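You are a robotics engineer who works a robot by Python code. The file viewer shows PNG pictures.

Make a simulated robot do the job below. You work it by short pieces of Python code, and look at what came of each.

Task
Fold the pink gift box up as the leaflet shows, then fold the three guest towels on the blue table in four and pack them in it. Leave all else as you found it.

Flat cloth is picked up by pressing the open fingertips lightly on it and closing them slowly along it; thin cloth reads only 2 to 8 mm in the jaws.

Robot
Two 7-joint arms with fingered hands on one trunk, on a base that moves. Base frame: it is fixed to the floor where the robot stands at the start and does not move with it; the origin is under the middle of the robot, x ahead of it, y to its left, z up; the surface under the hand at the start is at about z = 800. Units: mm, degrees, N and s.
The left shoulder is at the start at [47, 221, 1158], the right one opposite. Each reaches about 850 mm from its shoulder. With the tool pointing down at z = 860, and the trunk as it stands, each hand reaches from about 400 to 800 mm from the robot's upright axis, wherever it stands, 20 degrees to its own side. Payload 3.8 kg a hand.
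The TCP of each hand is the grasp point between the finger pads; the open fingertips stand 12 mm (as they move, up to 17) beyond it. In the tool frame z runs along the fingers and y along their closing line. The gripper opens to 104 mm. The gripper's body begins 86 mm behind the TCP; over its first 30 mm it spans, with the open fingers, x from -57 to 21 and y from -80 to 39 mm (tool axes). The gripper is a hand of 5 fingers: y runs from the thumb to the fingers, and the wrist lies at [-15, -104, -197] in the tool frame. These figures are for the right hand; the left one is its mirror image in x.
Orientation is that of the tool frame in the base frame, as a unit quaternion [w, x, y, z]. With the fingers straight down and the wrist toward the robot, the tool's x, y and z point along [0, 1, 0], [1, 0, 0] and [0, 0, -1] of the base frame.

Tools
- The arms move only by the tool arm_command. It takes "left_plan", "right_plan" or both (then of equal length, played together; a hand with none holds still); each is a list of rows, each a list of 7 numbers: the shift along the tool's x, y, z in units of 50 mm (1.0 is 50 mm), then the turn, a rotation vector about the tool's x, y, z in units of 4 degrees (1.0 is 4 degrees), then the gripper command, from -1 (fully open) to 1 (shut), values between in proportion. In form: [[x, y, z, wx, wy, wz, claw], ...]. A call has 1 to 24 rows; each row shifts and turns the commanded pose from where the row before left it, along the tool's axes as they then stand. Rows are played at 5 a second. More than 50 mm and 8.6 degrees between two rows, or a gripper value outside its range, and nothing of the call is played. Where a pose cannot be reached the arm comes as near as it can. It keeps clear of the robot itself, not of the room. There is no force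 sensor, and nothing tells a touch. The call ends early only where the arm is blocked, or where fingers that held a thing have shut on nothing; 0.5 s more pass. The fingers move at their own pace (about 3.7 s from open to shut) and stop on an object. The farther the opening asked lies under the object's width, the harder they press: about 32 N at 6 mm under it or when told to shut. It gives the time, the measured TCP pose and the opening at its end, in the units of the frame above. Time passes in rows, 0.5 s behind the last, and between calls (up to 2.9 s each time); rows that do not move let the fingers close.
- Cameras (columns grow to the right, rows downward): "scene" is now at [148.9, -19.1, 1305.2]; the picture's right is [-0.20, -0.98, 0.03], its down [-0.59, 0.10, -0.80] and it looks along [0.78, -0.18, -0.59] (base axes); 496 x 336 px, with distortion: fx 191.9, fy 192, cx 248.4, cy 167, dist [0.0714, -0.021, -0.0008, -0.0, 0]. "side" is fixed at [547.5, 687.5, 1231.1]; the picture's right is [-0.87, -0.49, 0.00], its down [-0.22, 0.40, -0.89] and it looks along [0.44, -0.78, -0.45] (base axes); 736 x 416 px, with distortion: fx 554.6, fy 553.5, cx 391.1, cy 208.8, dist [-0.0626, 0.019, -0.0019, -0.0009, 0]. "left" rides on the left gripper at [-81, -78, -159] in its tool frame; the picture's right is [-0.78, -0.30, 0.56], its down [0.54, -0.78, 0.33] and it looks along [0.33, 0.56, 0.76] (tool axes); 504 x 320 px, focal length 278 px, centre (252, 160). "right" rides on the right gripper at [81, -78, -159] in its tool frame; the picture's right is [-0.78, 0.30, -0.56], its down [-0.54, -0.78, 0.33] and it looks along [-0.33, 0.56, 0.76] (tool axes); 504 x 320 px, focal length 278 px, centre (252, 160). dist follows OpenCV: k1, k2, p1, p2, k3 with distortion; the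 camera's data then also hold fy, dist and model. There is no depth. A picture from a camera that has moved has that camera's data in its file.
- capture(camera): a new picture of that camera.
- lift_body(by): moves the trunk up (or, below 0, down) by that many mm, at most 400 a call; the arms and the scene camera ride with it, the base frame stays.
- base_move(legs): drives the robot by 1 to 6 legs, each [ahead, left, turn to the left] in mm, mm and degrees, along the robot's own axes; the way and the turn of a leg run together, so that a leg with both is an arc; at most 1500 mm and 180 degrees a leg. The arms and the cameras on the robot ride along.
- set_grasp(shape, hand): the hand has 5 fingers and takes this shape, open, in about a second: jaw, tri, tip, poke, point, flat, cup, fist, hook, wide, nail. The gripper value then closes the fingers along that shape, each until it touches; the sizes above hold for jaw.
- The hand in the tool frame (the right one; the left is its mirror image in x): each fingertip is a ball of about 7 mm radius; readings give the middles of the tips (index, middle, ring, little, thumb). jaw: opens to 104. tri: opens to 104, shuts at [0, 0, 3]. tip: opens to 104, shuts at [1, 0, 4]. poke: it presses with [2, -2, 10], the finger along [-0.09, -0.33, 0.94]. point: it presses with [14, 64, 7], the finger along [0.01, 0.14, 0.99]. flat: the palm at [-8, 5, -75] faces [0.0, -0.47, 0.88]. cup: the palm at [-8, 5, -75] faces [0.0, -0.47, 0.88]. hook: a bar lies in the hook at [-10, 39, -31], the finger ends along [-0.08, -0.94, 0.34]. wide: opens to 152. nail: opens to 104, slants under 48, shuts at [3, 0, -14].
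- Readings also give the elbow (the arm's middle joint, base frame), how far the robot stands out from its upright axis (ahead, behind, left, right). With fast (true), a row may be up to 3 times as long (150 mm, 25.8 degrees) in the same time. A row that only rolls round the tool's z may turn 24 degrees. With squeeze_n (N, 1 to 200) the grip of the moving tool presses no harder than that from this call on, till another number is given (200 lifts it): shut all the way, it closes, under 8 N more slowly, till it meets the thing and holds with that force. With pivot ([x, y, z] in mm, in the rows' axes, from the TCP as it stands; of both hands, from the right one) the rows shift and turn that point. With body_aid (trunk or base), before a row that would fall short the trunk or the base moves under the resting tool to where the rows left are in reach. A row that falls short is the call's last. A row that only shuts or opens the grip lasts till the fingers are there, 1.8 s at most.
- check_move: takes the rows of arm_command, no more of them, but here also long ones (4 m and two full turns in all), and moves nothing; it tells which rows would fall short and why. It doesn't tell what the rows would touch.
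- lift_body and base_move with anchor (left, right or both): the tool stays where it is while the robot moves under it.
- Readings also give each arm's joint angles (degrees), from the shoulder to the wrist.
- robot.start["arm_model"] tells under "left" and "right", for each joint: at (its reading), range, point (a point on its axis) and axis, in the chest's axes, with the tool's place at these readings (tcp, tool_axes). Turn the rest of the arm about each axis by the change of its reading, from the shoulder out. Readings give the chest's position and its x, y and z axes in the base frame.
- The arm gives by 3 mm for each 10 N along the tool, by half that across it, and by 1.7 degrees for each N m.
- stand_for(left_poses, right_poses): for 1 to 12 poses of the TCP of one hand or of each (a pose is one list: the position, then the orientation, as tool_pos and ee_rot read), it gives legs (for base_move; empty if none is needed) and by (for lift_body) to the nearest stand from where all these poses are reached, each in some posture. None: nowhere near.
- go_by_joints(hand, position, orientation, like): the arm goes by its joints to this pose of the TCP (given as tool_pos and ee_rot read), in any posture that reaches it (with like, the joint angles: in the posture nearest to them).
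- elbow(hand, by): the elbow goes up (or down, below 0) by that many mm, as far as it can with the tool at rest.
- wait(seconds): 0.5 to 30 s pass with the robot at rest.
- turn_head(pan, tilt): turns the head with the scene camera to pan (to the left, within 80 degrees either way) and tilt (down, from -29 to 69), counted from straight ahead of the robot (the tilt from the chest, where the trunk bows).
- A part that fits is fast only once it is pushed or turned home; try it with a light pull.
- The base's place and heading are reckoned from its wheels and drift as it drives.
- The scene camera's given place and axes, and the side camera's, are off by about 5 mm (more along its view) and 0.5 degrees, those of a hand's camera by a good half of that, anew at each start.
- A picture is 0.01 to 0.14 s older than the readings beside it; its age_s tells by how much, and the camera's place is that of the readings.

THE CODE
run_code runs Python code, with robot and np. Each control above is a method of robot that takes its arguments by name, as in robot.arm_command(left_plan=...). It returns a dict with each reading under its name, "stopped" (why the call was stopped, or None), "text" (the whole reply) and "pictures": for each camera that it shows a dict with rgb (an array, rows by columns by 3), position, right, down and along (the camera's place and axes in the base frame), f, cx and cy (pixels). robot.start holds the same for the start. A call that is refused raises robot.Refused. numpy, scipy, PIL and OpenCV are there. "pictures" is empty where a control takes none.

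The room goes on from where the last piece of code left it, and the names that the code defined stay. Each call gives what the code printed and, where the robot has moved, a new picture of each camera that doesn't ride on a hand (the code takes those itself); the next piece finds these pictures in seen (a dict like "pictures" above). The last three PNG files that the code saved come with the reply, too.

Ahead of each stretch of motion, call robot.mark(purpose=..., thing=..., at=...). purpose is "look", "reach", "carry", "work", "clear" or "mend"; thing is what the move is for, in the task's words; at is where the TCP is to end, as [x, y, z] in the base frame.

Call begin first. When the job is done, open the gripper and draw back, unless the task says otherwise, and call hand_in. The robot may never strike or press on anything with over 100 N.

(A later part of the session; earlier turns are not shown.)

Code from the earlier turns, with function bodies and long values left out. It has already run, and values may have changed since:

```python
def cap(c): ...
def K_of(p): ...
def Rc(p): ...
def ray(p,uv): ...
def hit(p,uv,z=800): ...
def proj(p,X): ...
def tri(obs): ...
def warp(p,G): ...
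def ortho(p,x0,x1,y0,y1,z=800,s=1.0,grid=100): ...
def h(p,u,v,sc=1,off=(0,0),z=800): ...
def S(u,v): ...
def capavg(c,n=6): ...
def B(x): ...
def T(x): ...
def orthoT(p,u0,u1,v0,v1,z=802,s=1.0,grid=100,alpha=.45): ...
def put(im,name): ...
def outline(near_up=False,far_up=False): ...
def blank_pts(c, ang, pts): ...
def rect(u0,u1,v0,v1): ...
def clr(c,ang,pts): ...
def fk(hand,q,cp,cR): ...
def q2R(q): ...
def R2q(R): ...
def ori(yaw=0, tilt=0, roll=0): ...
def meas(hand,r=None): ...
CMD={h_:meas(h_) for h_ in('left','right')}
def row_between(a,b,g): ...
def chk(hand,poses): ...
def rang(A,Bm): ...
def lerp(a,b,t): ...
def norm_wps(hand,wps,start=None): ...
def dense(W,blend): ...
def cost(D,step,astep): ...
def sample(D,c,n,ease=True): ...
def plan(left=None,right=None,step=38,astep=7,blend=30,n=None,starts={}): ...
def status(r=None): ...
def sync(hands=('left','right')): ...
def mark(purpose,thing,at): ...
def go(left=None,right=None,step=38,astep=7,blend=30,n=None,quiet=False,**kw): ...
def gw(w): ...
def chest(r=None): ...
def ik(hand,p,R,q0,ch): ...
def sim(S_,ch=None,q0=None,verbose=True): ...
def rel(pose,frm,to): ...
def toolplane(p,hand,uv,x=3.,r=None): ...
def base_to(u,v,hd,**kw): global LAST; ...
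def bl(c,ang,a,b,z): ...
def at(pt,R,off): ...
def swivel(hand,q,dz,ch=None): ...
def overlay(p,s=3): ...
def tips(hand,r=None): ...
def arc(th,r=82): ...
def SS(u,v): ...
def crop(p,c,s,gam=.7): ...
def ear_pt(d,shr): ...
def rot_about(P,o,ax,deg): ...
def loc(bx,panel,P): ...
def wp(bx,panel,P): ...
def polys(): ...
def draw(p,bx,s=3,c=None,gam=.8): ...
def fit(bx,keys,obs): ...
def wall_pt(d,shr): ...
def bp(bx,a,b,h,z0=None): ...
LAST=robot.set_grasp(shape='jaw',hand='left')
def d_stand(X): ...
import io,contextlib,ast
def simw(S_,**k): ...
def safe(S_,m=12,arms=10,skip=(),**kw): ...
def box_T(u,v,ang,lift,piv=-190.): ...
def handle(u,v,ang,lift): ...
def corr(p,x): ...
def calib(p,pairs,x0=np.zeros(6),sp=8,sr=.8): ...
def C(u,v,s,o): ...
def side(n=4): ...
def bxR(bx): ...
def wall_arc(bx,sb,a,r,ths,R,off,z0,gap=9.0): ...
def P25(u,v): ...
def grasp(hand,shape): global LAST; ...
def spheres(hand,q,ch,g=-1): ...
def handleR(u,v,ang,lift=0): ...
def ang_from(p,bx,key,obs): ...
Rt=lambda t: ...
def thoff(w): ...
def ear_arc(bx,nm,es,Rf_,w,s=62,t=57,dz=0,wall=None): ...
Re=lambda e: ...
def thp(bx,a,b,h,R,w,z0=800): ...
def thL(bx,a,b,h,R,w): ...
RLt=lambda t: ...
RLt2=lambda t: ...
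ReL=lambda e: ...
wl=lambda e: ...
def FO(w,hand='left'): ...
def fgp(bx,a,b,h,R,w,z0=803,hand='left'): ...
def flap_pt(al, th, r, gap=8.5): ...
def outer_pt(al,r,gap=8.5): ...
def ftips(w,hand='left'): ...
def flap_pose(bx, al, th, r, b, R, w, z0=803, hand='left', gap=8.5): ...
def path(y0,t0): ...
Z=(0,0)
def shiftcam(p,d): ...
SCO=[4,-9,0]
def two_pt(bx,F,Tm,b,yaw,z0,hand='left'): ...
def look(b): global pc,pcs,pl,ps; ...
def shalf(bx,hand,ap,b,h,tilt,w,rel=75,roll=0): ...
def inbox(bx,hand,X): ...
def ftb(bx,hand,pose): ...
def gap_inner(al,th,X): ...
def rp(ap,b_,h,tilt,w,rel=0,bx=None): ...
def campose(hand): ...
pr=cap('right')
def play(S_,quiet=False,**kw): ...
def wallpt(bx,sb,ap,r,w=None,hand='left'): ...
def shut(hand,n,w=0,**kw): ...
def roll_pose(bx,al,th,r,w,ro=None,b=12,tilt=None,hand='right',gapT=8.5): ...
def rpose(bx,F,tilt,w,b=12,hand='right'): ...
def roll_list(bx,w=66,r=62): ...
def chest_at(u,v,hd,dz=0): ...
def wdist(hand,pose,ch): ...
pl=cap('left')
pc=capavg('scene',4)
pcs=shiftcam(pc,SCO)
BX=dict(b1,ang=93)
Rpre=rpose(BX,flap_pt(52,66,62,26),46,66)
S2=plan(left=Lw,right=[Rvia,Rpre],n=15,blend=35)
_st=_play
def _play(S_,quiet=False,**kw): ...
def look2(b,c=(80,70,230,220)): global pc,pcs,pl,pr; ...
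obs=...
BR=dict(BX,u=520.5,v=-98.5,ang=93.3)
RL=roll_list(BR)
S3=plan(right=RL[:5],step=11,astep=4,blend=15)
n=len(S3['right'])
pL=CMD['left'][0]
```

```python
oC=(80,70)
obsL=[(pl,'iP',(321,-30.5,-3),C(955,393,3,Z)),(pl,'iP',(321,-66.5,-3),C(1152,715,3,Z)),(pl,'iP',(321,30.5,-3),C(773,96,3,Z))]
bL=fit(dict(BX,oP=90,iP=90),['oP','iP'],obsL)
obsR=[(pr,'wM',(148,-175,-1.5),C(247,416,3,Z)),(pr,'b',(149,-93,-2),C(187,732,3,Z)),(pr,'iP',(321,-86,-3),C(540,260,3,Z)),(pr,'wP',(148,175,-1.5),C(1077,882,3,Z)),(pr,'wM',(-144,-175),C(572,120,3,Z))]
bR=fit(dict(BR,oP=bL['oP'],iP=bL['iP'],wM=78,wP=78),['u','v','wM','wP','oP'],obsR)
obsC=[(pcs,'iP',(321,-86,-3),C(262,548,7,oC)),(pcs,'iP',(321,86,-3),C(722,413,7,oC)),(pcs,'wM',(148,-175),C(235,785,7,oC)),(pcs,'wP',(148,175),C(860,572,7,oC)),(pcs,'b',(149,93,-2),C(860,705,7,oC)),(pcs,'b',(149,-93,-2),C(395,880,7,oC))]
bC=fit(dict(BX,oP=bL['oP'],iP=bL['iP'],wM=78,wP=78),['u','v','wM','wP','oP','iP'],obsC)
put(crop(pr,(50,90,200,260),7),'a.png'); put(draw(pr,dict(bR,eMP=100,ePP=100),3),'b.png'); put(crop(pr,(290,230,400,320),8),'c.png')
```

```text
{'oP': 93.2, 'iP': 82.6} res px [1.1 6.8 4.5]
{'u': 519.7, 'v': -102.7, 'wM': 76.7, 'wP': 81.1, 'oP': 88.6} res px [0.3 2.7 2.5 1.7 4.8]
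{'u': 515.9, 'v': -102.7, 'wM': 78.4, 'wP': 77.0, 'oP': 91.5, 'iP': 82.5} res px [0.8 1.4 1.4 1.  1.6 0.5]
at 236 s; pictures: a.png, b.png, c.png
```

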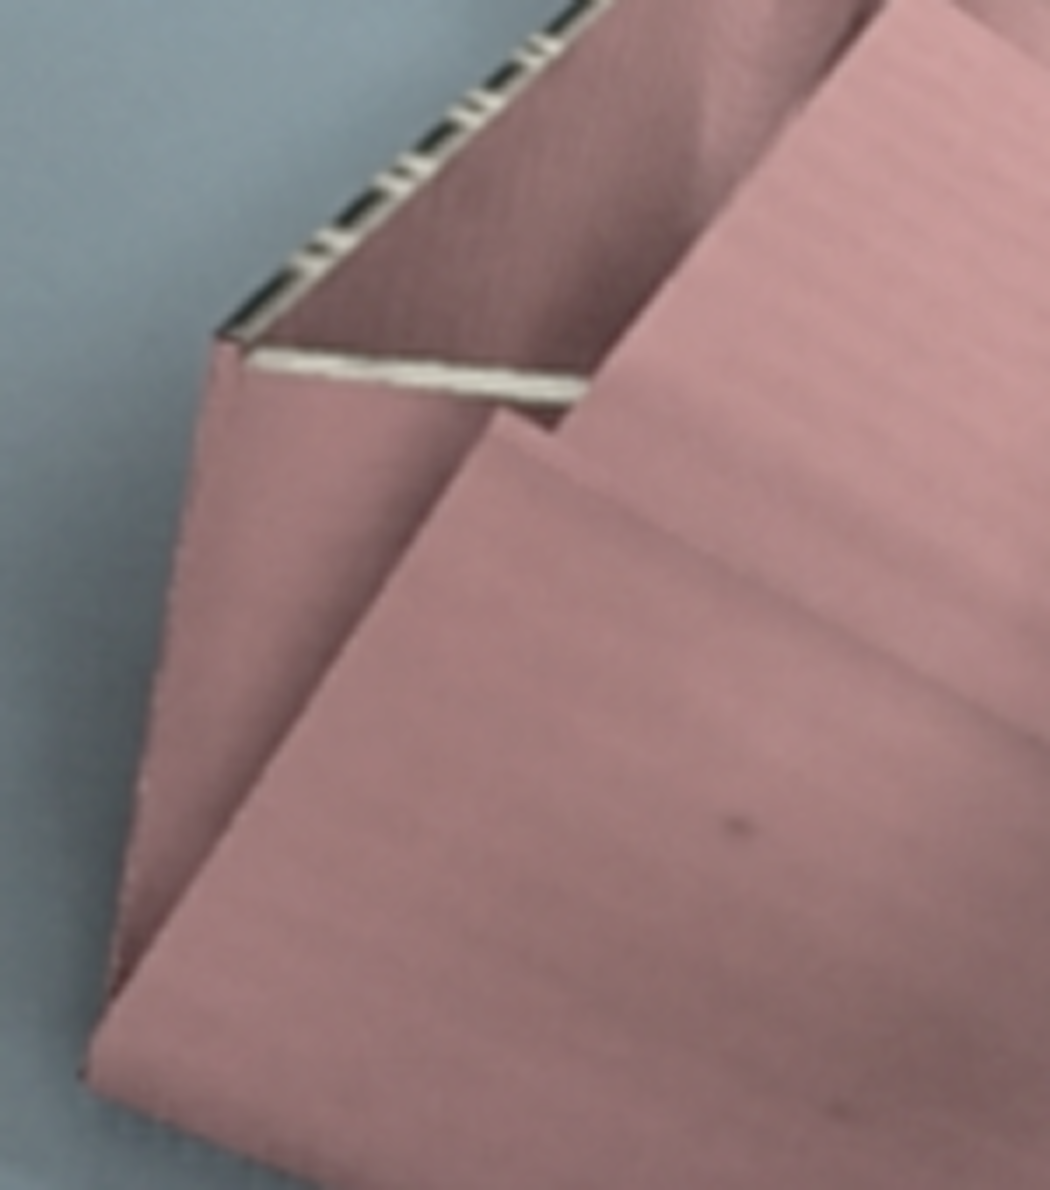

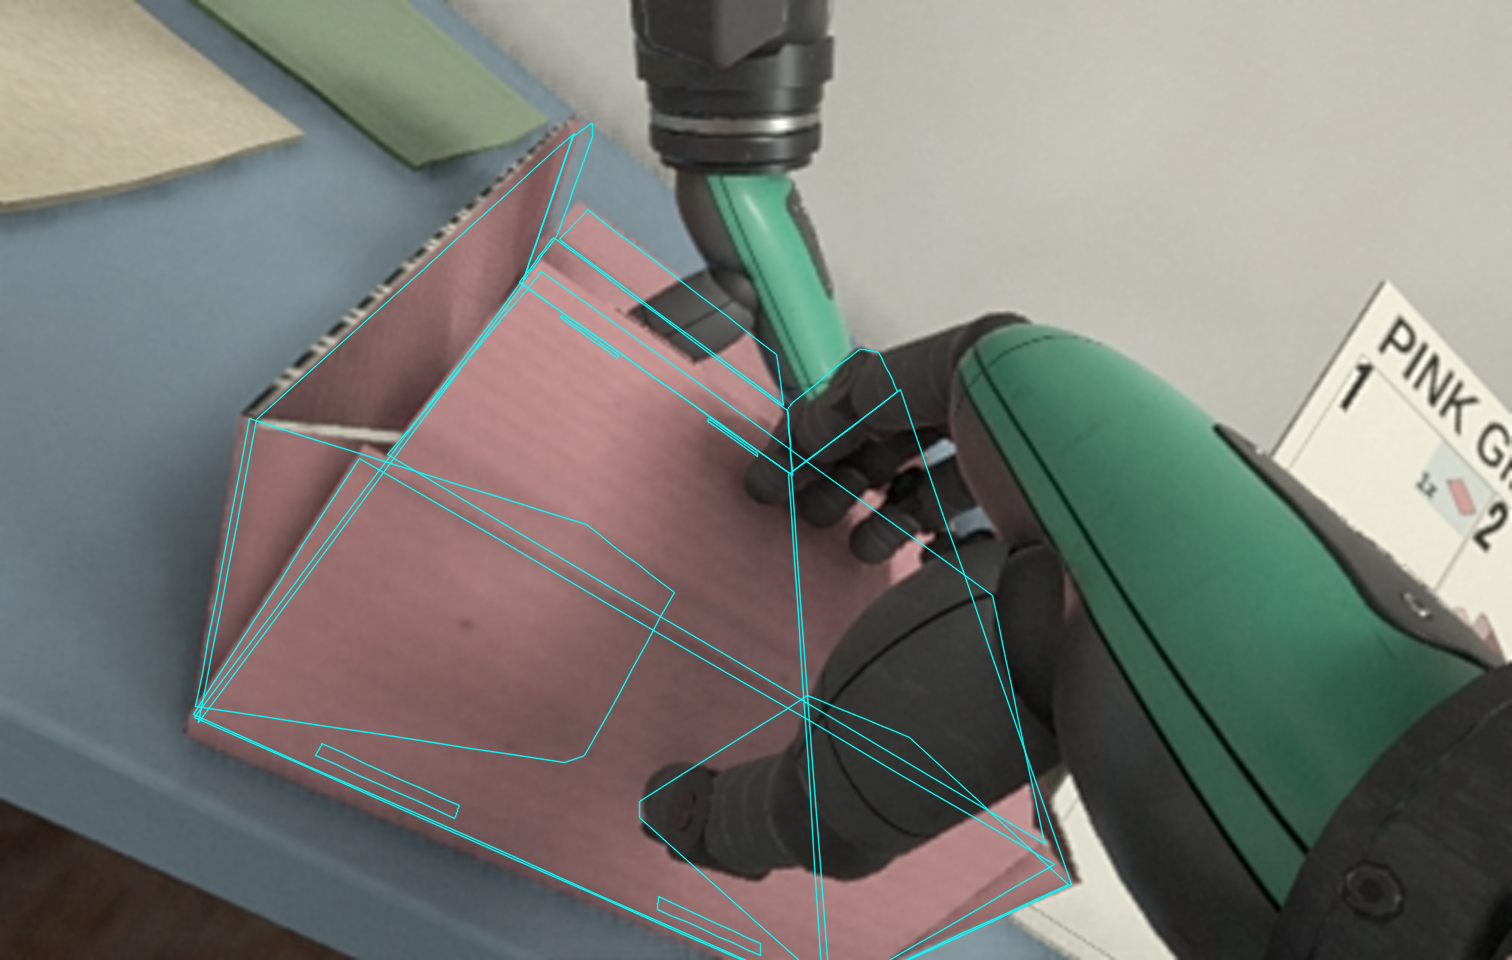

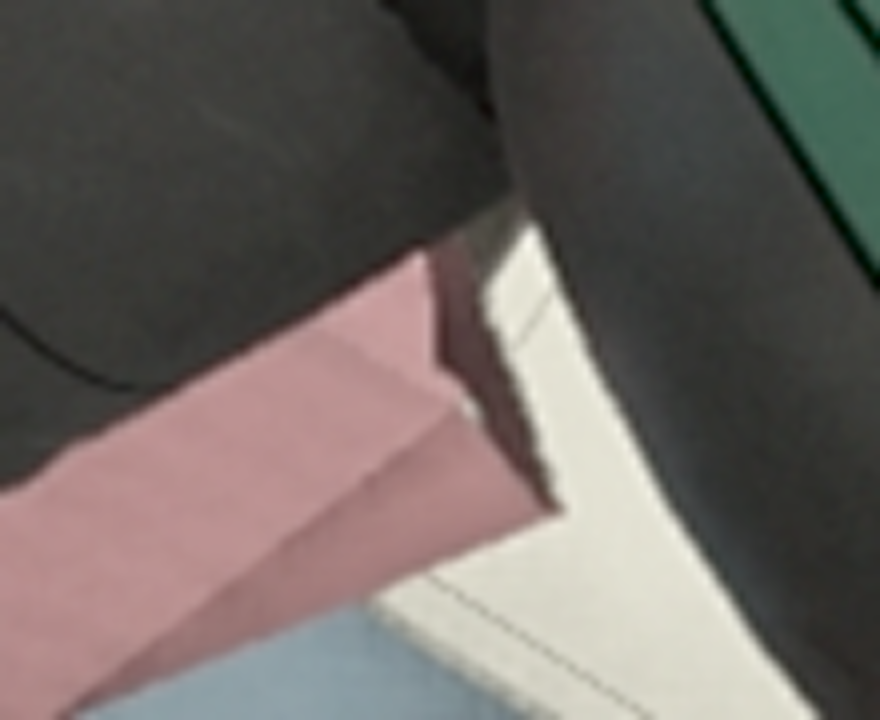

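```python
ea=bxR(BX)[0]; eb=bxR(BX)[1]; ez=np.array([0,0,1.])
p0,R0=CMD['right']; p1=p0+ea*7-ez*14
mark('work','pink gift box: roll inner wall over the ears',p1)
safe(plan(right=[(p1,R0)],n=4))
BR=dict(BR,u=518,v=-102.5)
look2(dict(BR,oP=88,iP=100,wM=85,wP=85,eMP=105,ePP=105))
```

```text
{}
left tcp [ 532.9 -103.2  815.9] err [ 1.6 -0.7  6.4] 0.9 w 96.5 elb [ 260.  155. 1097.] q [82, 47, -90, 60, 124, -56, -70]
right tcp [ 382.4 -107.1  872.9] err [2.4 0.5 6.4] 1.1 w 66.7 elb [  82. -442.  996.] q [64, 3, -90, 97, -7, -73, 79]
R tips [[-49.0, -9.0, 88.0], [-51.0, 8.0, 90.0], [-49.0, 24.0, 92.0], [-42.0, 39.0, 102.0], [22.0, -3.0, 50.0]]
at 237 s; pictures: scene, side, a.png, b.png, c.png
```

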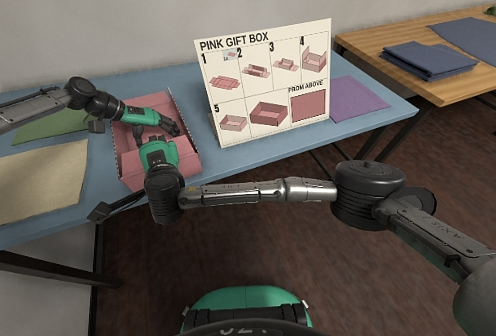

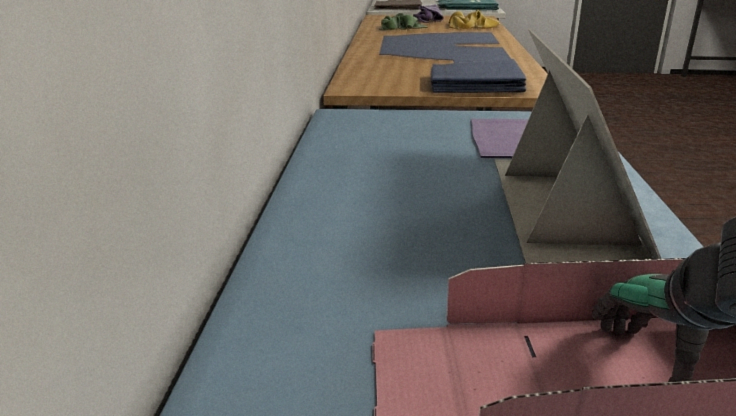

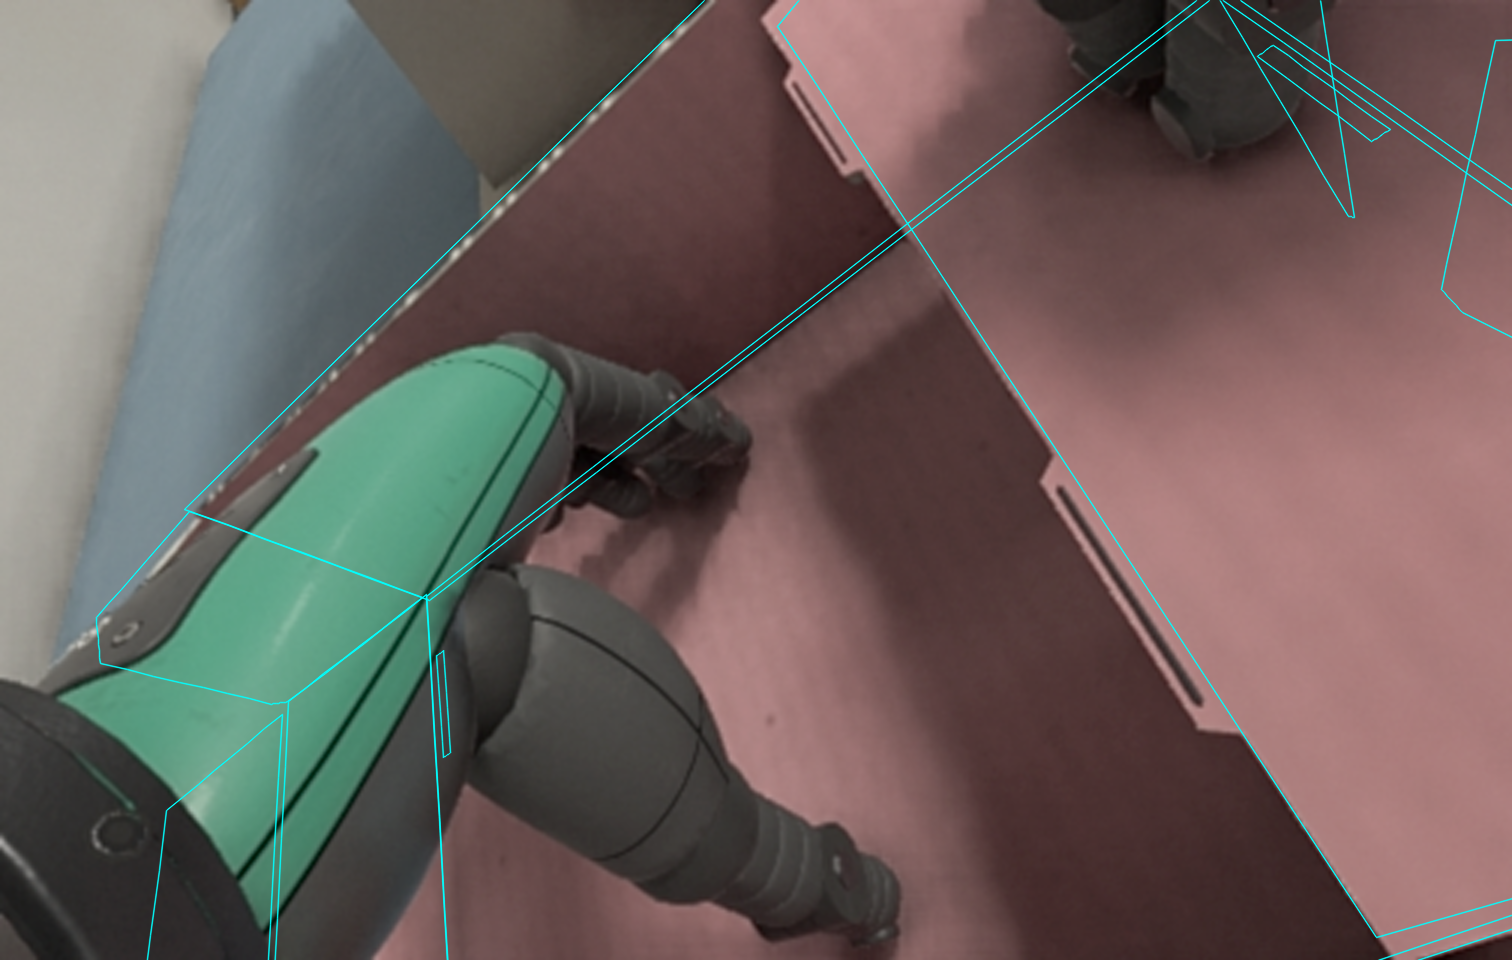

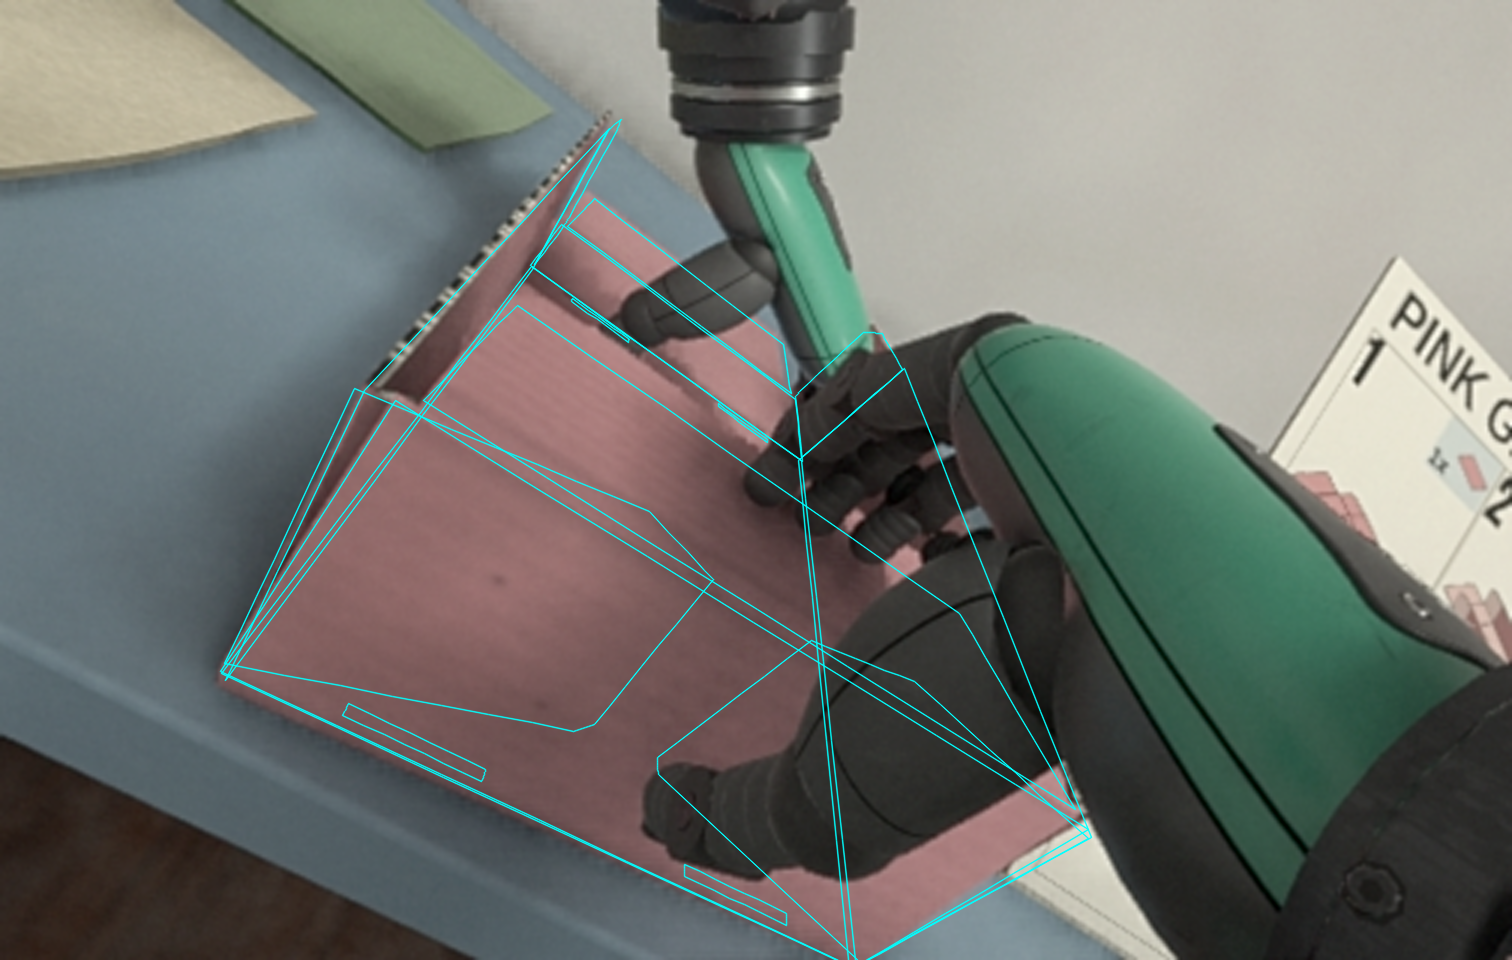

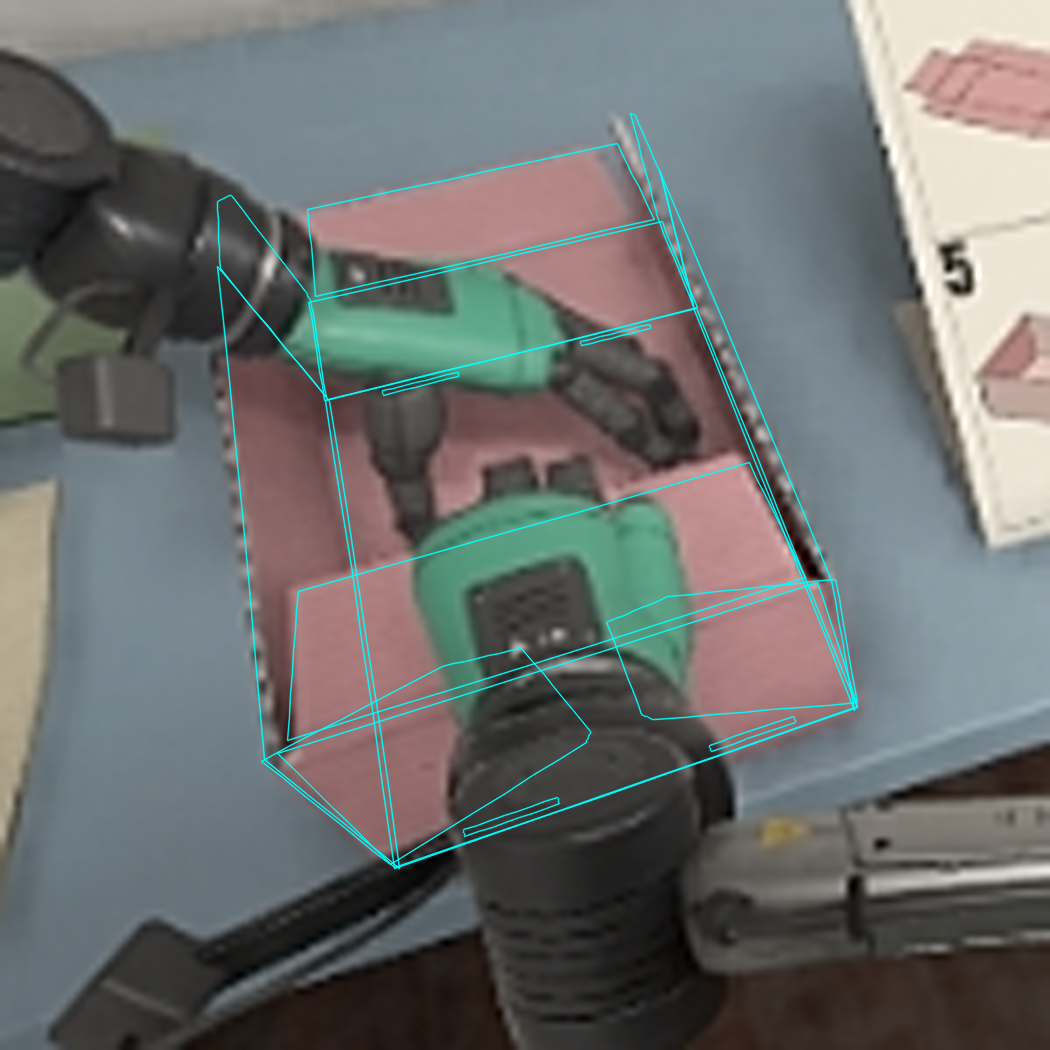

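```python
p0,R0=CMD['right']; p1=p0+ea*5-ez*12
mark('work','pink gift box: roll inner wall over the ears',p1)
safe(plan(right=[(p1,R0)],n=3))
look2(dict(BR,oP=86,iP=116,wM=88,wP=88,eMP=95,ePP=95))
```

```text
{}
left tcp [ 532.5 -103.5  815.7] err [ 1.2 -1.   6.2] 1.0 w 96.5 elb [ 261.  154. 1097.] q [82, 47, -90, 60, 124, -56, -71]
right tcp [ 379.  -107.2  869.1] err [ 4.   0.6 14.6] 2.6 w 70.5 elb [  79. -442.  992.] q [63, 3, -91, 98, -10, -73, 80]
R tips [[-48.0, -9.0, 86.0], [-50.0, 7.0, 88.0], [-45.0, 24.0, 89.0], [-38.0, 39.0, 99.0], [25.0, -3.0, 45.0]]
at 239 s; pictures: scene, side, a.png, b.png, c.png
```

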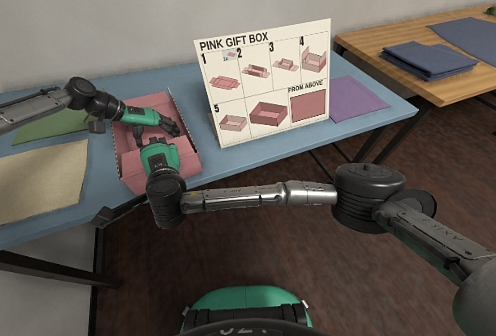

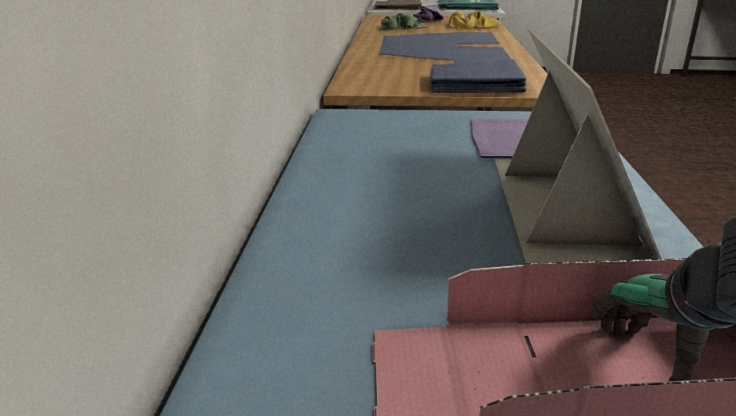

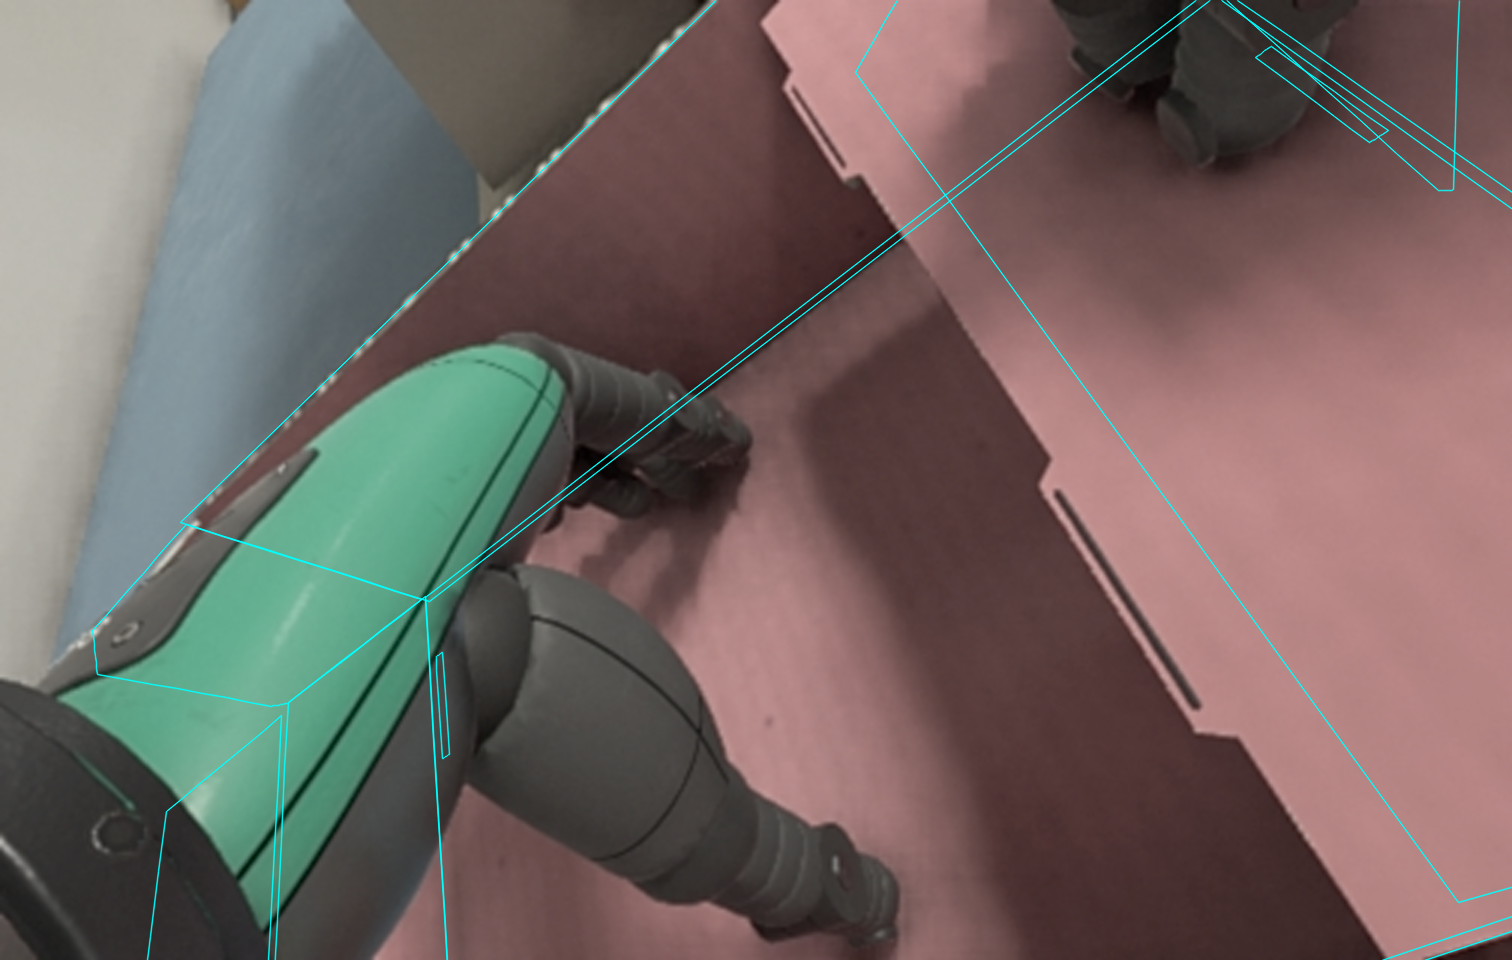

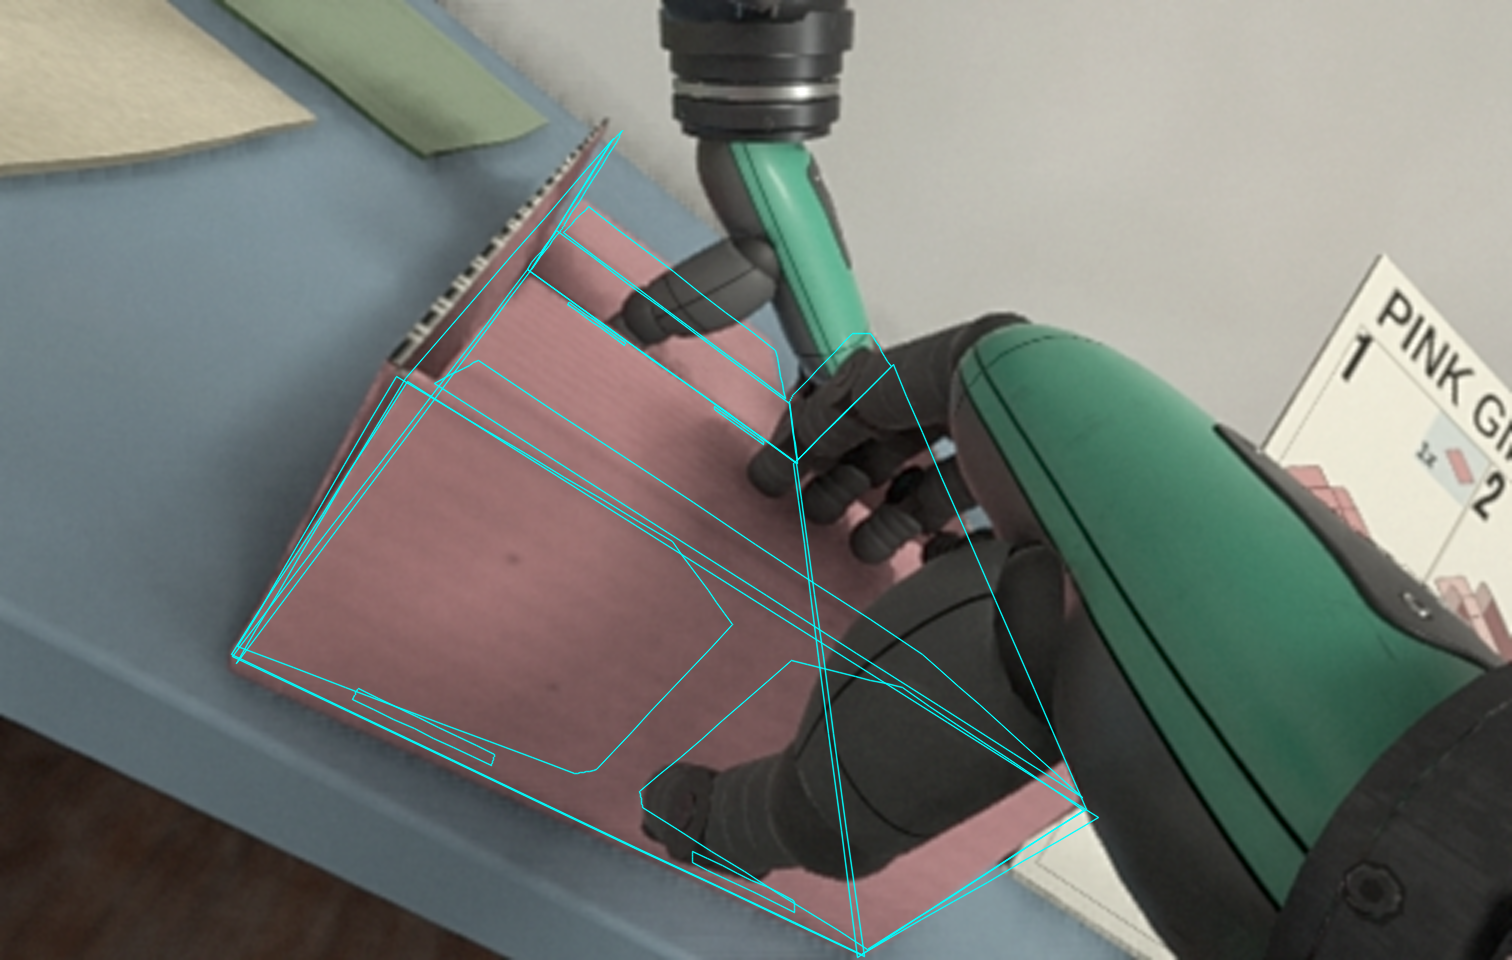

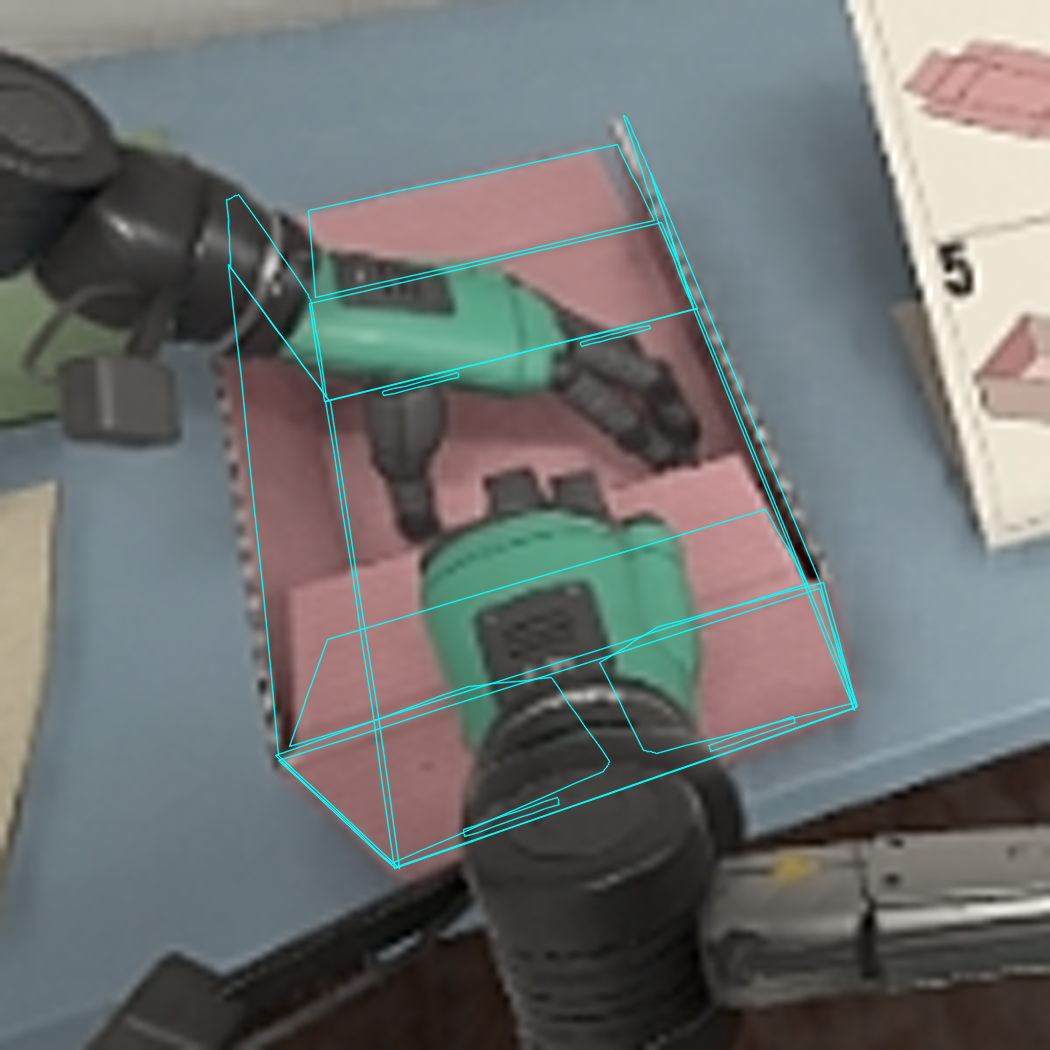

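```python
p0,R0=CMD['right']; p1=p0-ea*5+ez*13.5; p2=p1-ea*12-ez*2
mark('mend','pink gift box: ease off the wedged ears',p2)
safe(plan(right=[(p1,R0),(p2,R0)],n=5,blend=4))
look2(dict(BR,oP=89,iP=99,wM=87,wP=87,eMP=110,ePP=110))
```

```text
{}
left tcp [ 532.4 -103.2  815.8] err [ 1.1 -0.7  6.3] 0.9 w 95.4 elb [ 260.  155. 1097.] q [82, 47, -90, 60, 124, -56, -70]
right tcp [ 390.8 -106.1  873.5] err [-1.3  0.8  7.5] 0.7 w 60.8 elb [  86. -437. 1000.] q [65, 2, -89, 95, -6, -72, 79]
R tips [[-57.0, -9.0, 88.0], [-41.0, 7.0, 85.0], [-57.0, 24.0, 92.0], [-51.0, 39.0, 103.0], [16.0, -3.0, 49.0]]
at 241 s; pictures: scene, side, a.png, b.png, c.png
```

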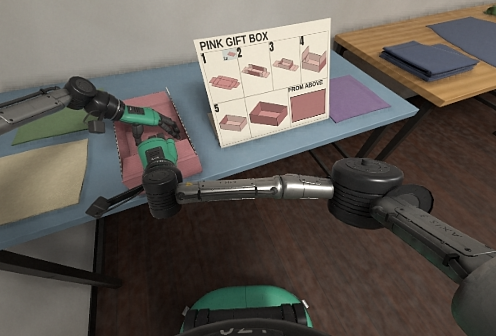

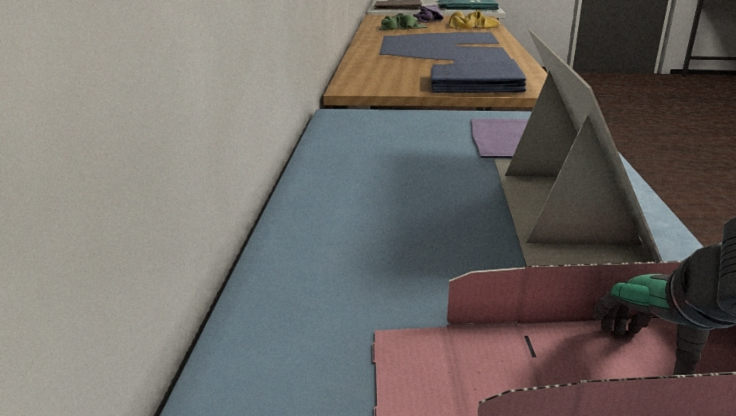

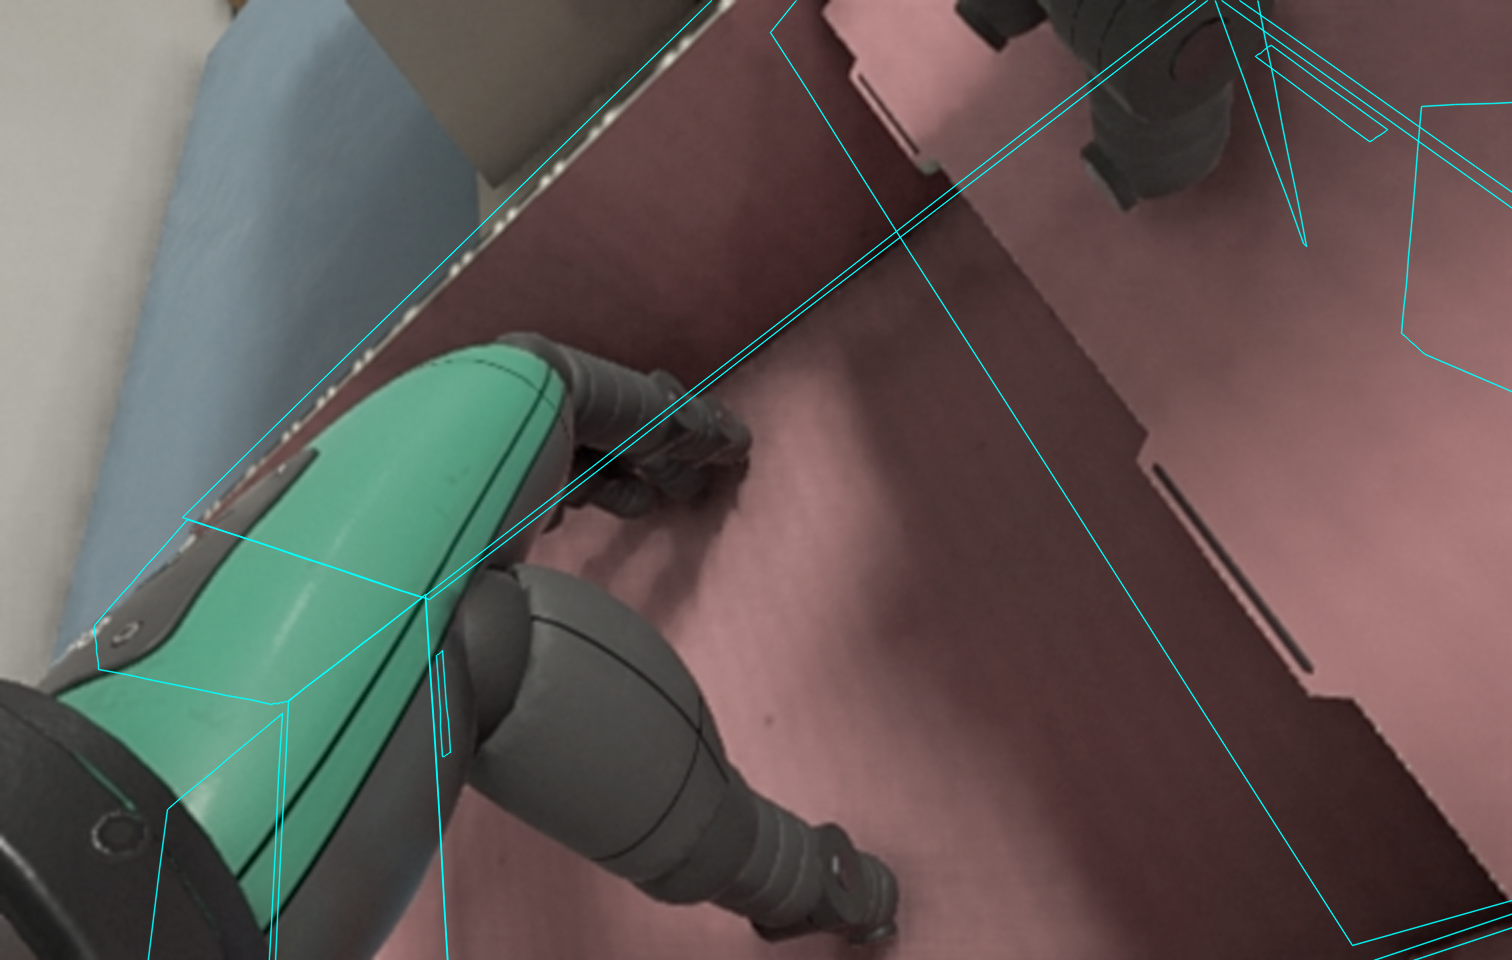

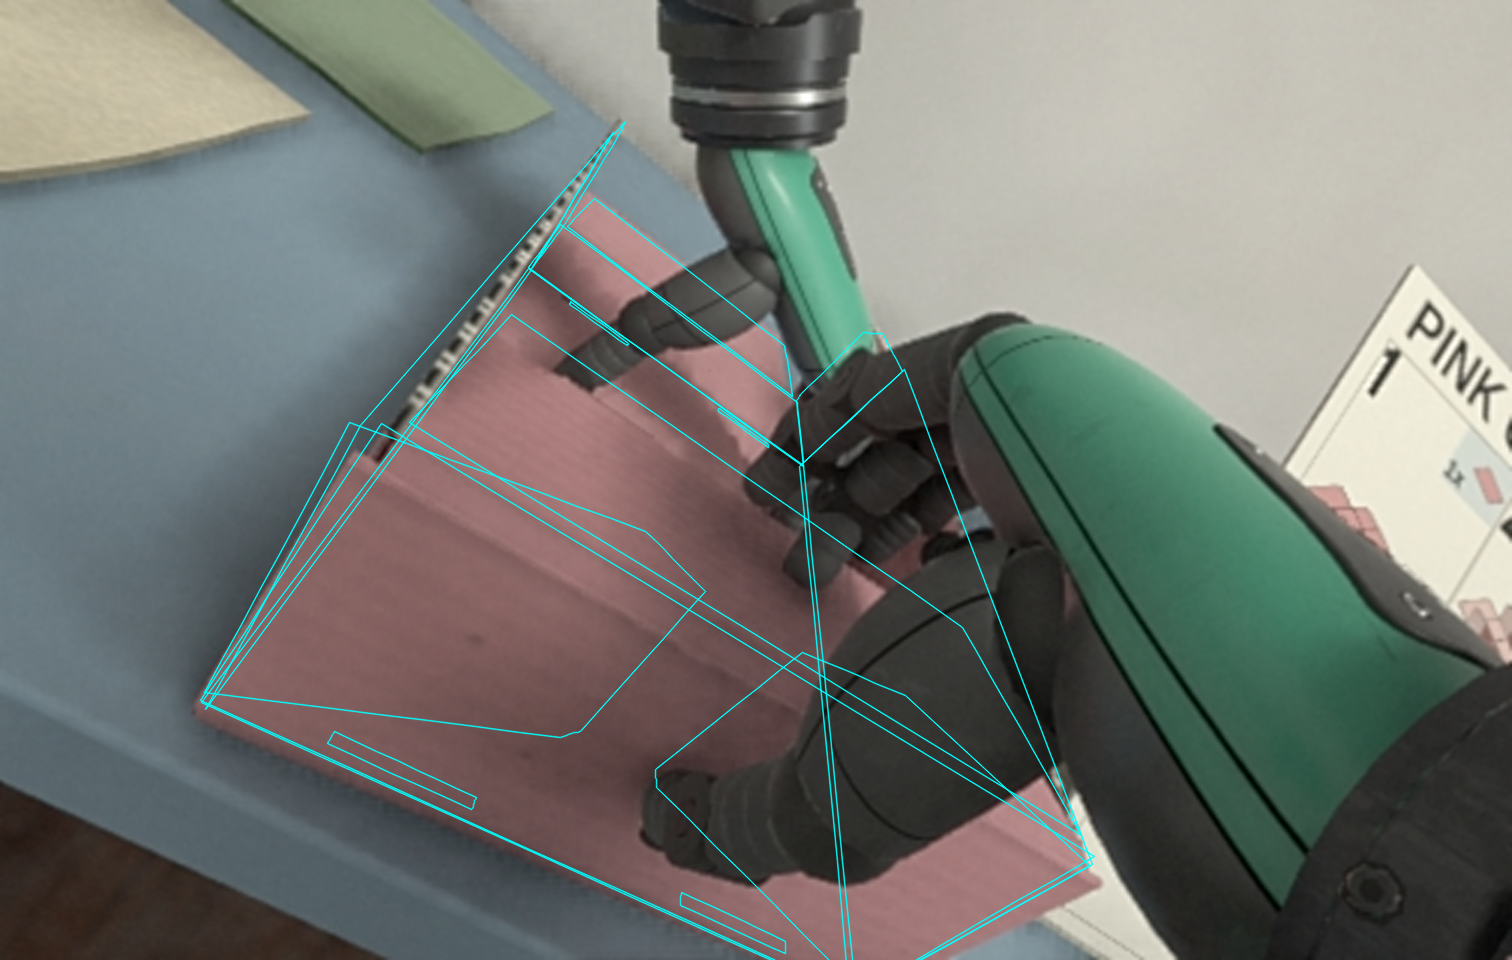

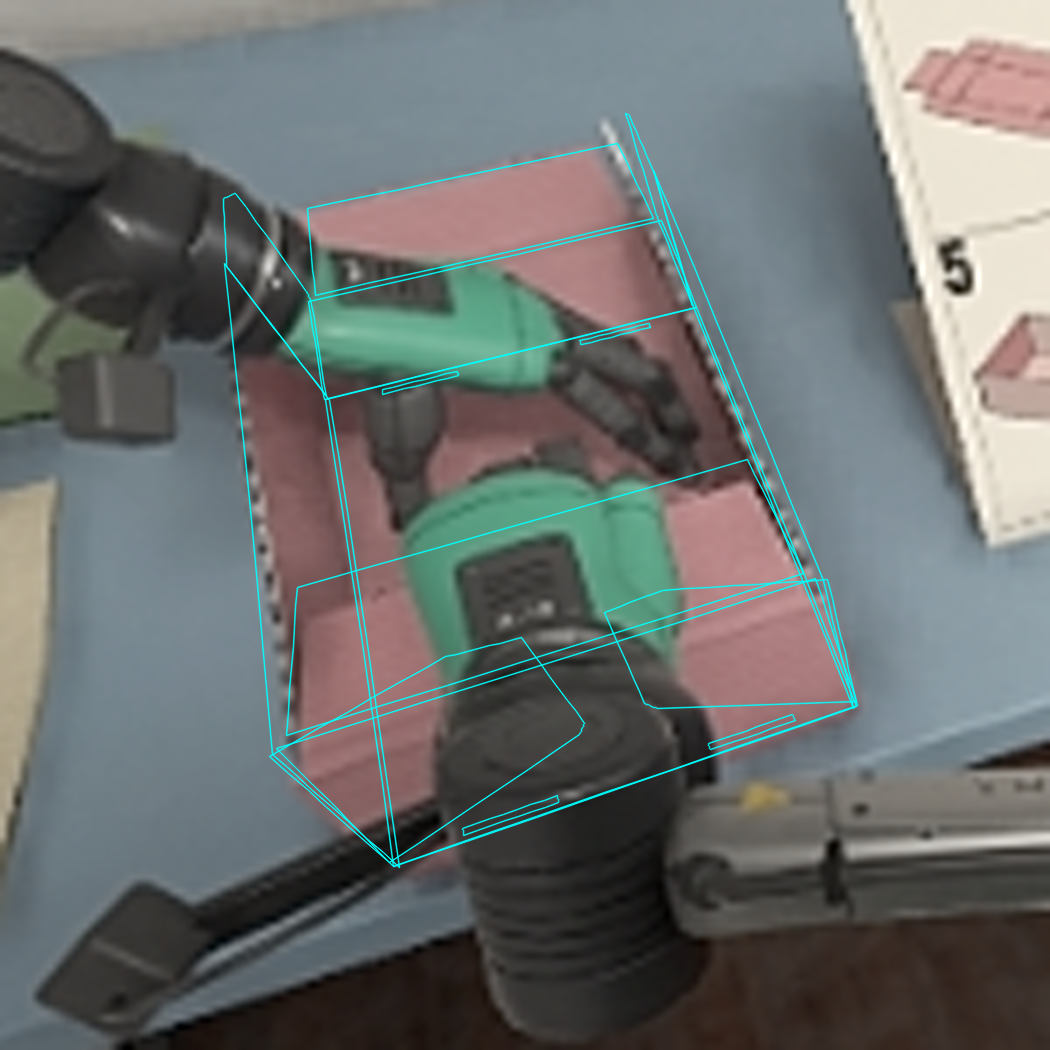

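```python
obsL=[(pl,'iP',(321,-30.5,-3),C(1148,432,3,Z)),(pl,'iP',(321,-66.5,-3),C(1352,700,3,Z)),(pl,'iP',(321,30.5,-3),C(938,168,3,Z)),(pl,'iP',(321,66.5,-3),C(855,62,3,Z)),(pl,'iP',(321,86,-3),C(822,13,3,Z))]
bL=fit(dict(BX,oP=84,iP=100),['oP','iP'],obsL)
obsR=[(pr,'b',(149,-93,-2),C(193,712,3,Z)),(pr,'oP',(230,-93,-3),C(345,470,3,Z)),(pr,'oP',(230,93,-3),C(1103,885,3,Z)),(pr,'iP',(321,-86,-3),C(490,340,3,Z)),(pr,'wM',(-144,-175),C(600,152,3,Z)),(pr,'wM',(148,-175),C(380,440,3,Z))]
bR=fit(dict(BR,oP=bL['oP'],iP=bL['iP'],wM=90,wP=90),['u','v','wM','oP','iP'],obsR)
put(crop(pr,(80,90,200,200),9),'a.png'); put(draw(pr,dict(bR,eMP=100,ePP=100),3),'b.png'); put(draw(pl,dict(bL,wP=91,wM=91),3),'c.png')
print(LAST['text'])
```

```text
{'oP': 84.7, 'iP': 110.0} res px [4.5 9.2 1.3 3.2 3.4]
{'u': 517.4, 'v': -102.5, 'wM': 89.6, 'oP': 84.4, 'iP': 109.3} res px [0.8 0.8 6.2 1.  7.5 0.3]
clock: 240.3
left_tool_pos: [519.9, 154.3, 815.8]
left_ee_rot: [0.013, 0.964, 0.265, 0.008]
left_width: 95.4
left_shape: jaw
left_fingertips: [[-6.1, 59.4, 2.9], [11.2, 58.9, 4.8], [26.9, 59.8, 0.0], [42.4, 56.7, -19.4], [-0.3, -56.2, 2.1]]
left_joint angles: [81.7, 47.2, -89.9, 60.0, 123.8, -55.6, -70.4]
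left_elbow: [159.0, 257.0, 1096.9]
right_tool_pos: [395.6, 86.3, 873.5]
right_ee_rot: [0.123, 0.478, 0.843, 0.214]
right_width: 60.8
right_shape: jaw
right_fingertips: [[5.5, 39.3, 4.0], [-11.2, 23.8, -0.7], [-27.8, 41.4, 0.6], [-42.7, 40.5, -11.7], [-0.2, -43.5, 3.7]]
right_joint angles: [65.0, 1.9, -89.4, 95.0, -5.8, -72.2, 78.8]
right_elbow: [278.1, -348.0, 1000.0]
right joints allow a turn about the tool's z of: [50.0, -70.0]
trunk travel left (down, up): [-235.0, 222.0]
robot x, y, heading: [-39.8, -187.3, 7.7]
stands out: [670.0, 360.0, 470.0, 320.0]
chest position: [-34.9, -189.7, 1161.7]
chest axes: [[0.9825, 0.1354, -0.1281], [-0.1364, 0.9907, 0.001], [0.127, 0.0165, 0.9918]]
head pan, tilt: [-2.0, 45.9]
at 241 s; pictures: a.png, b.png, c.png
```

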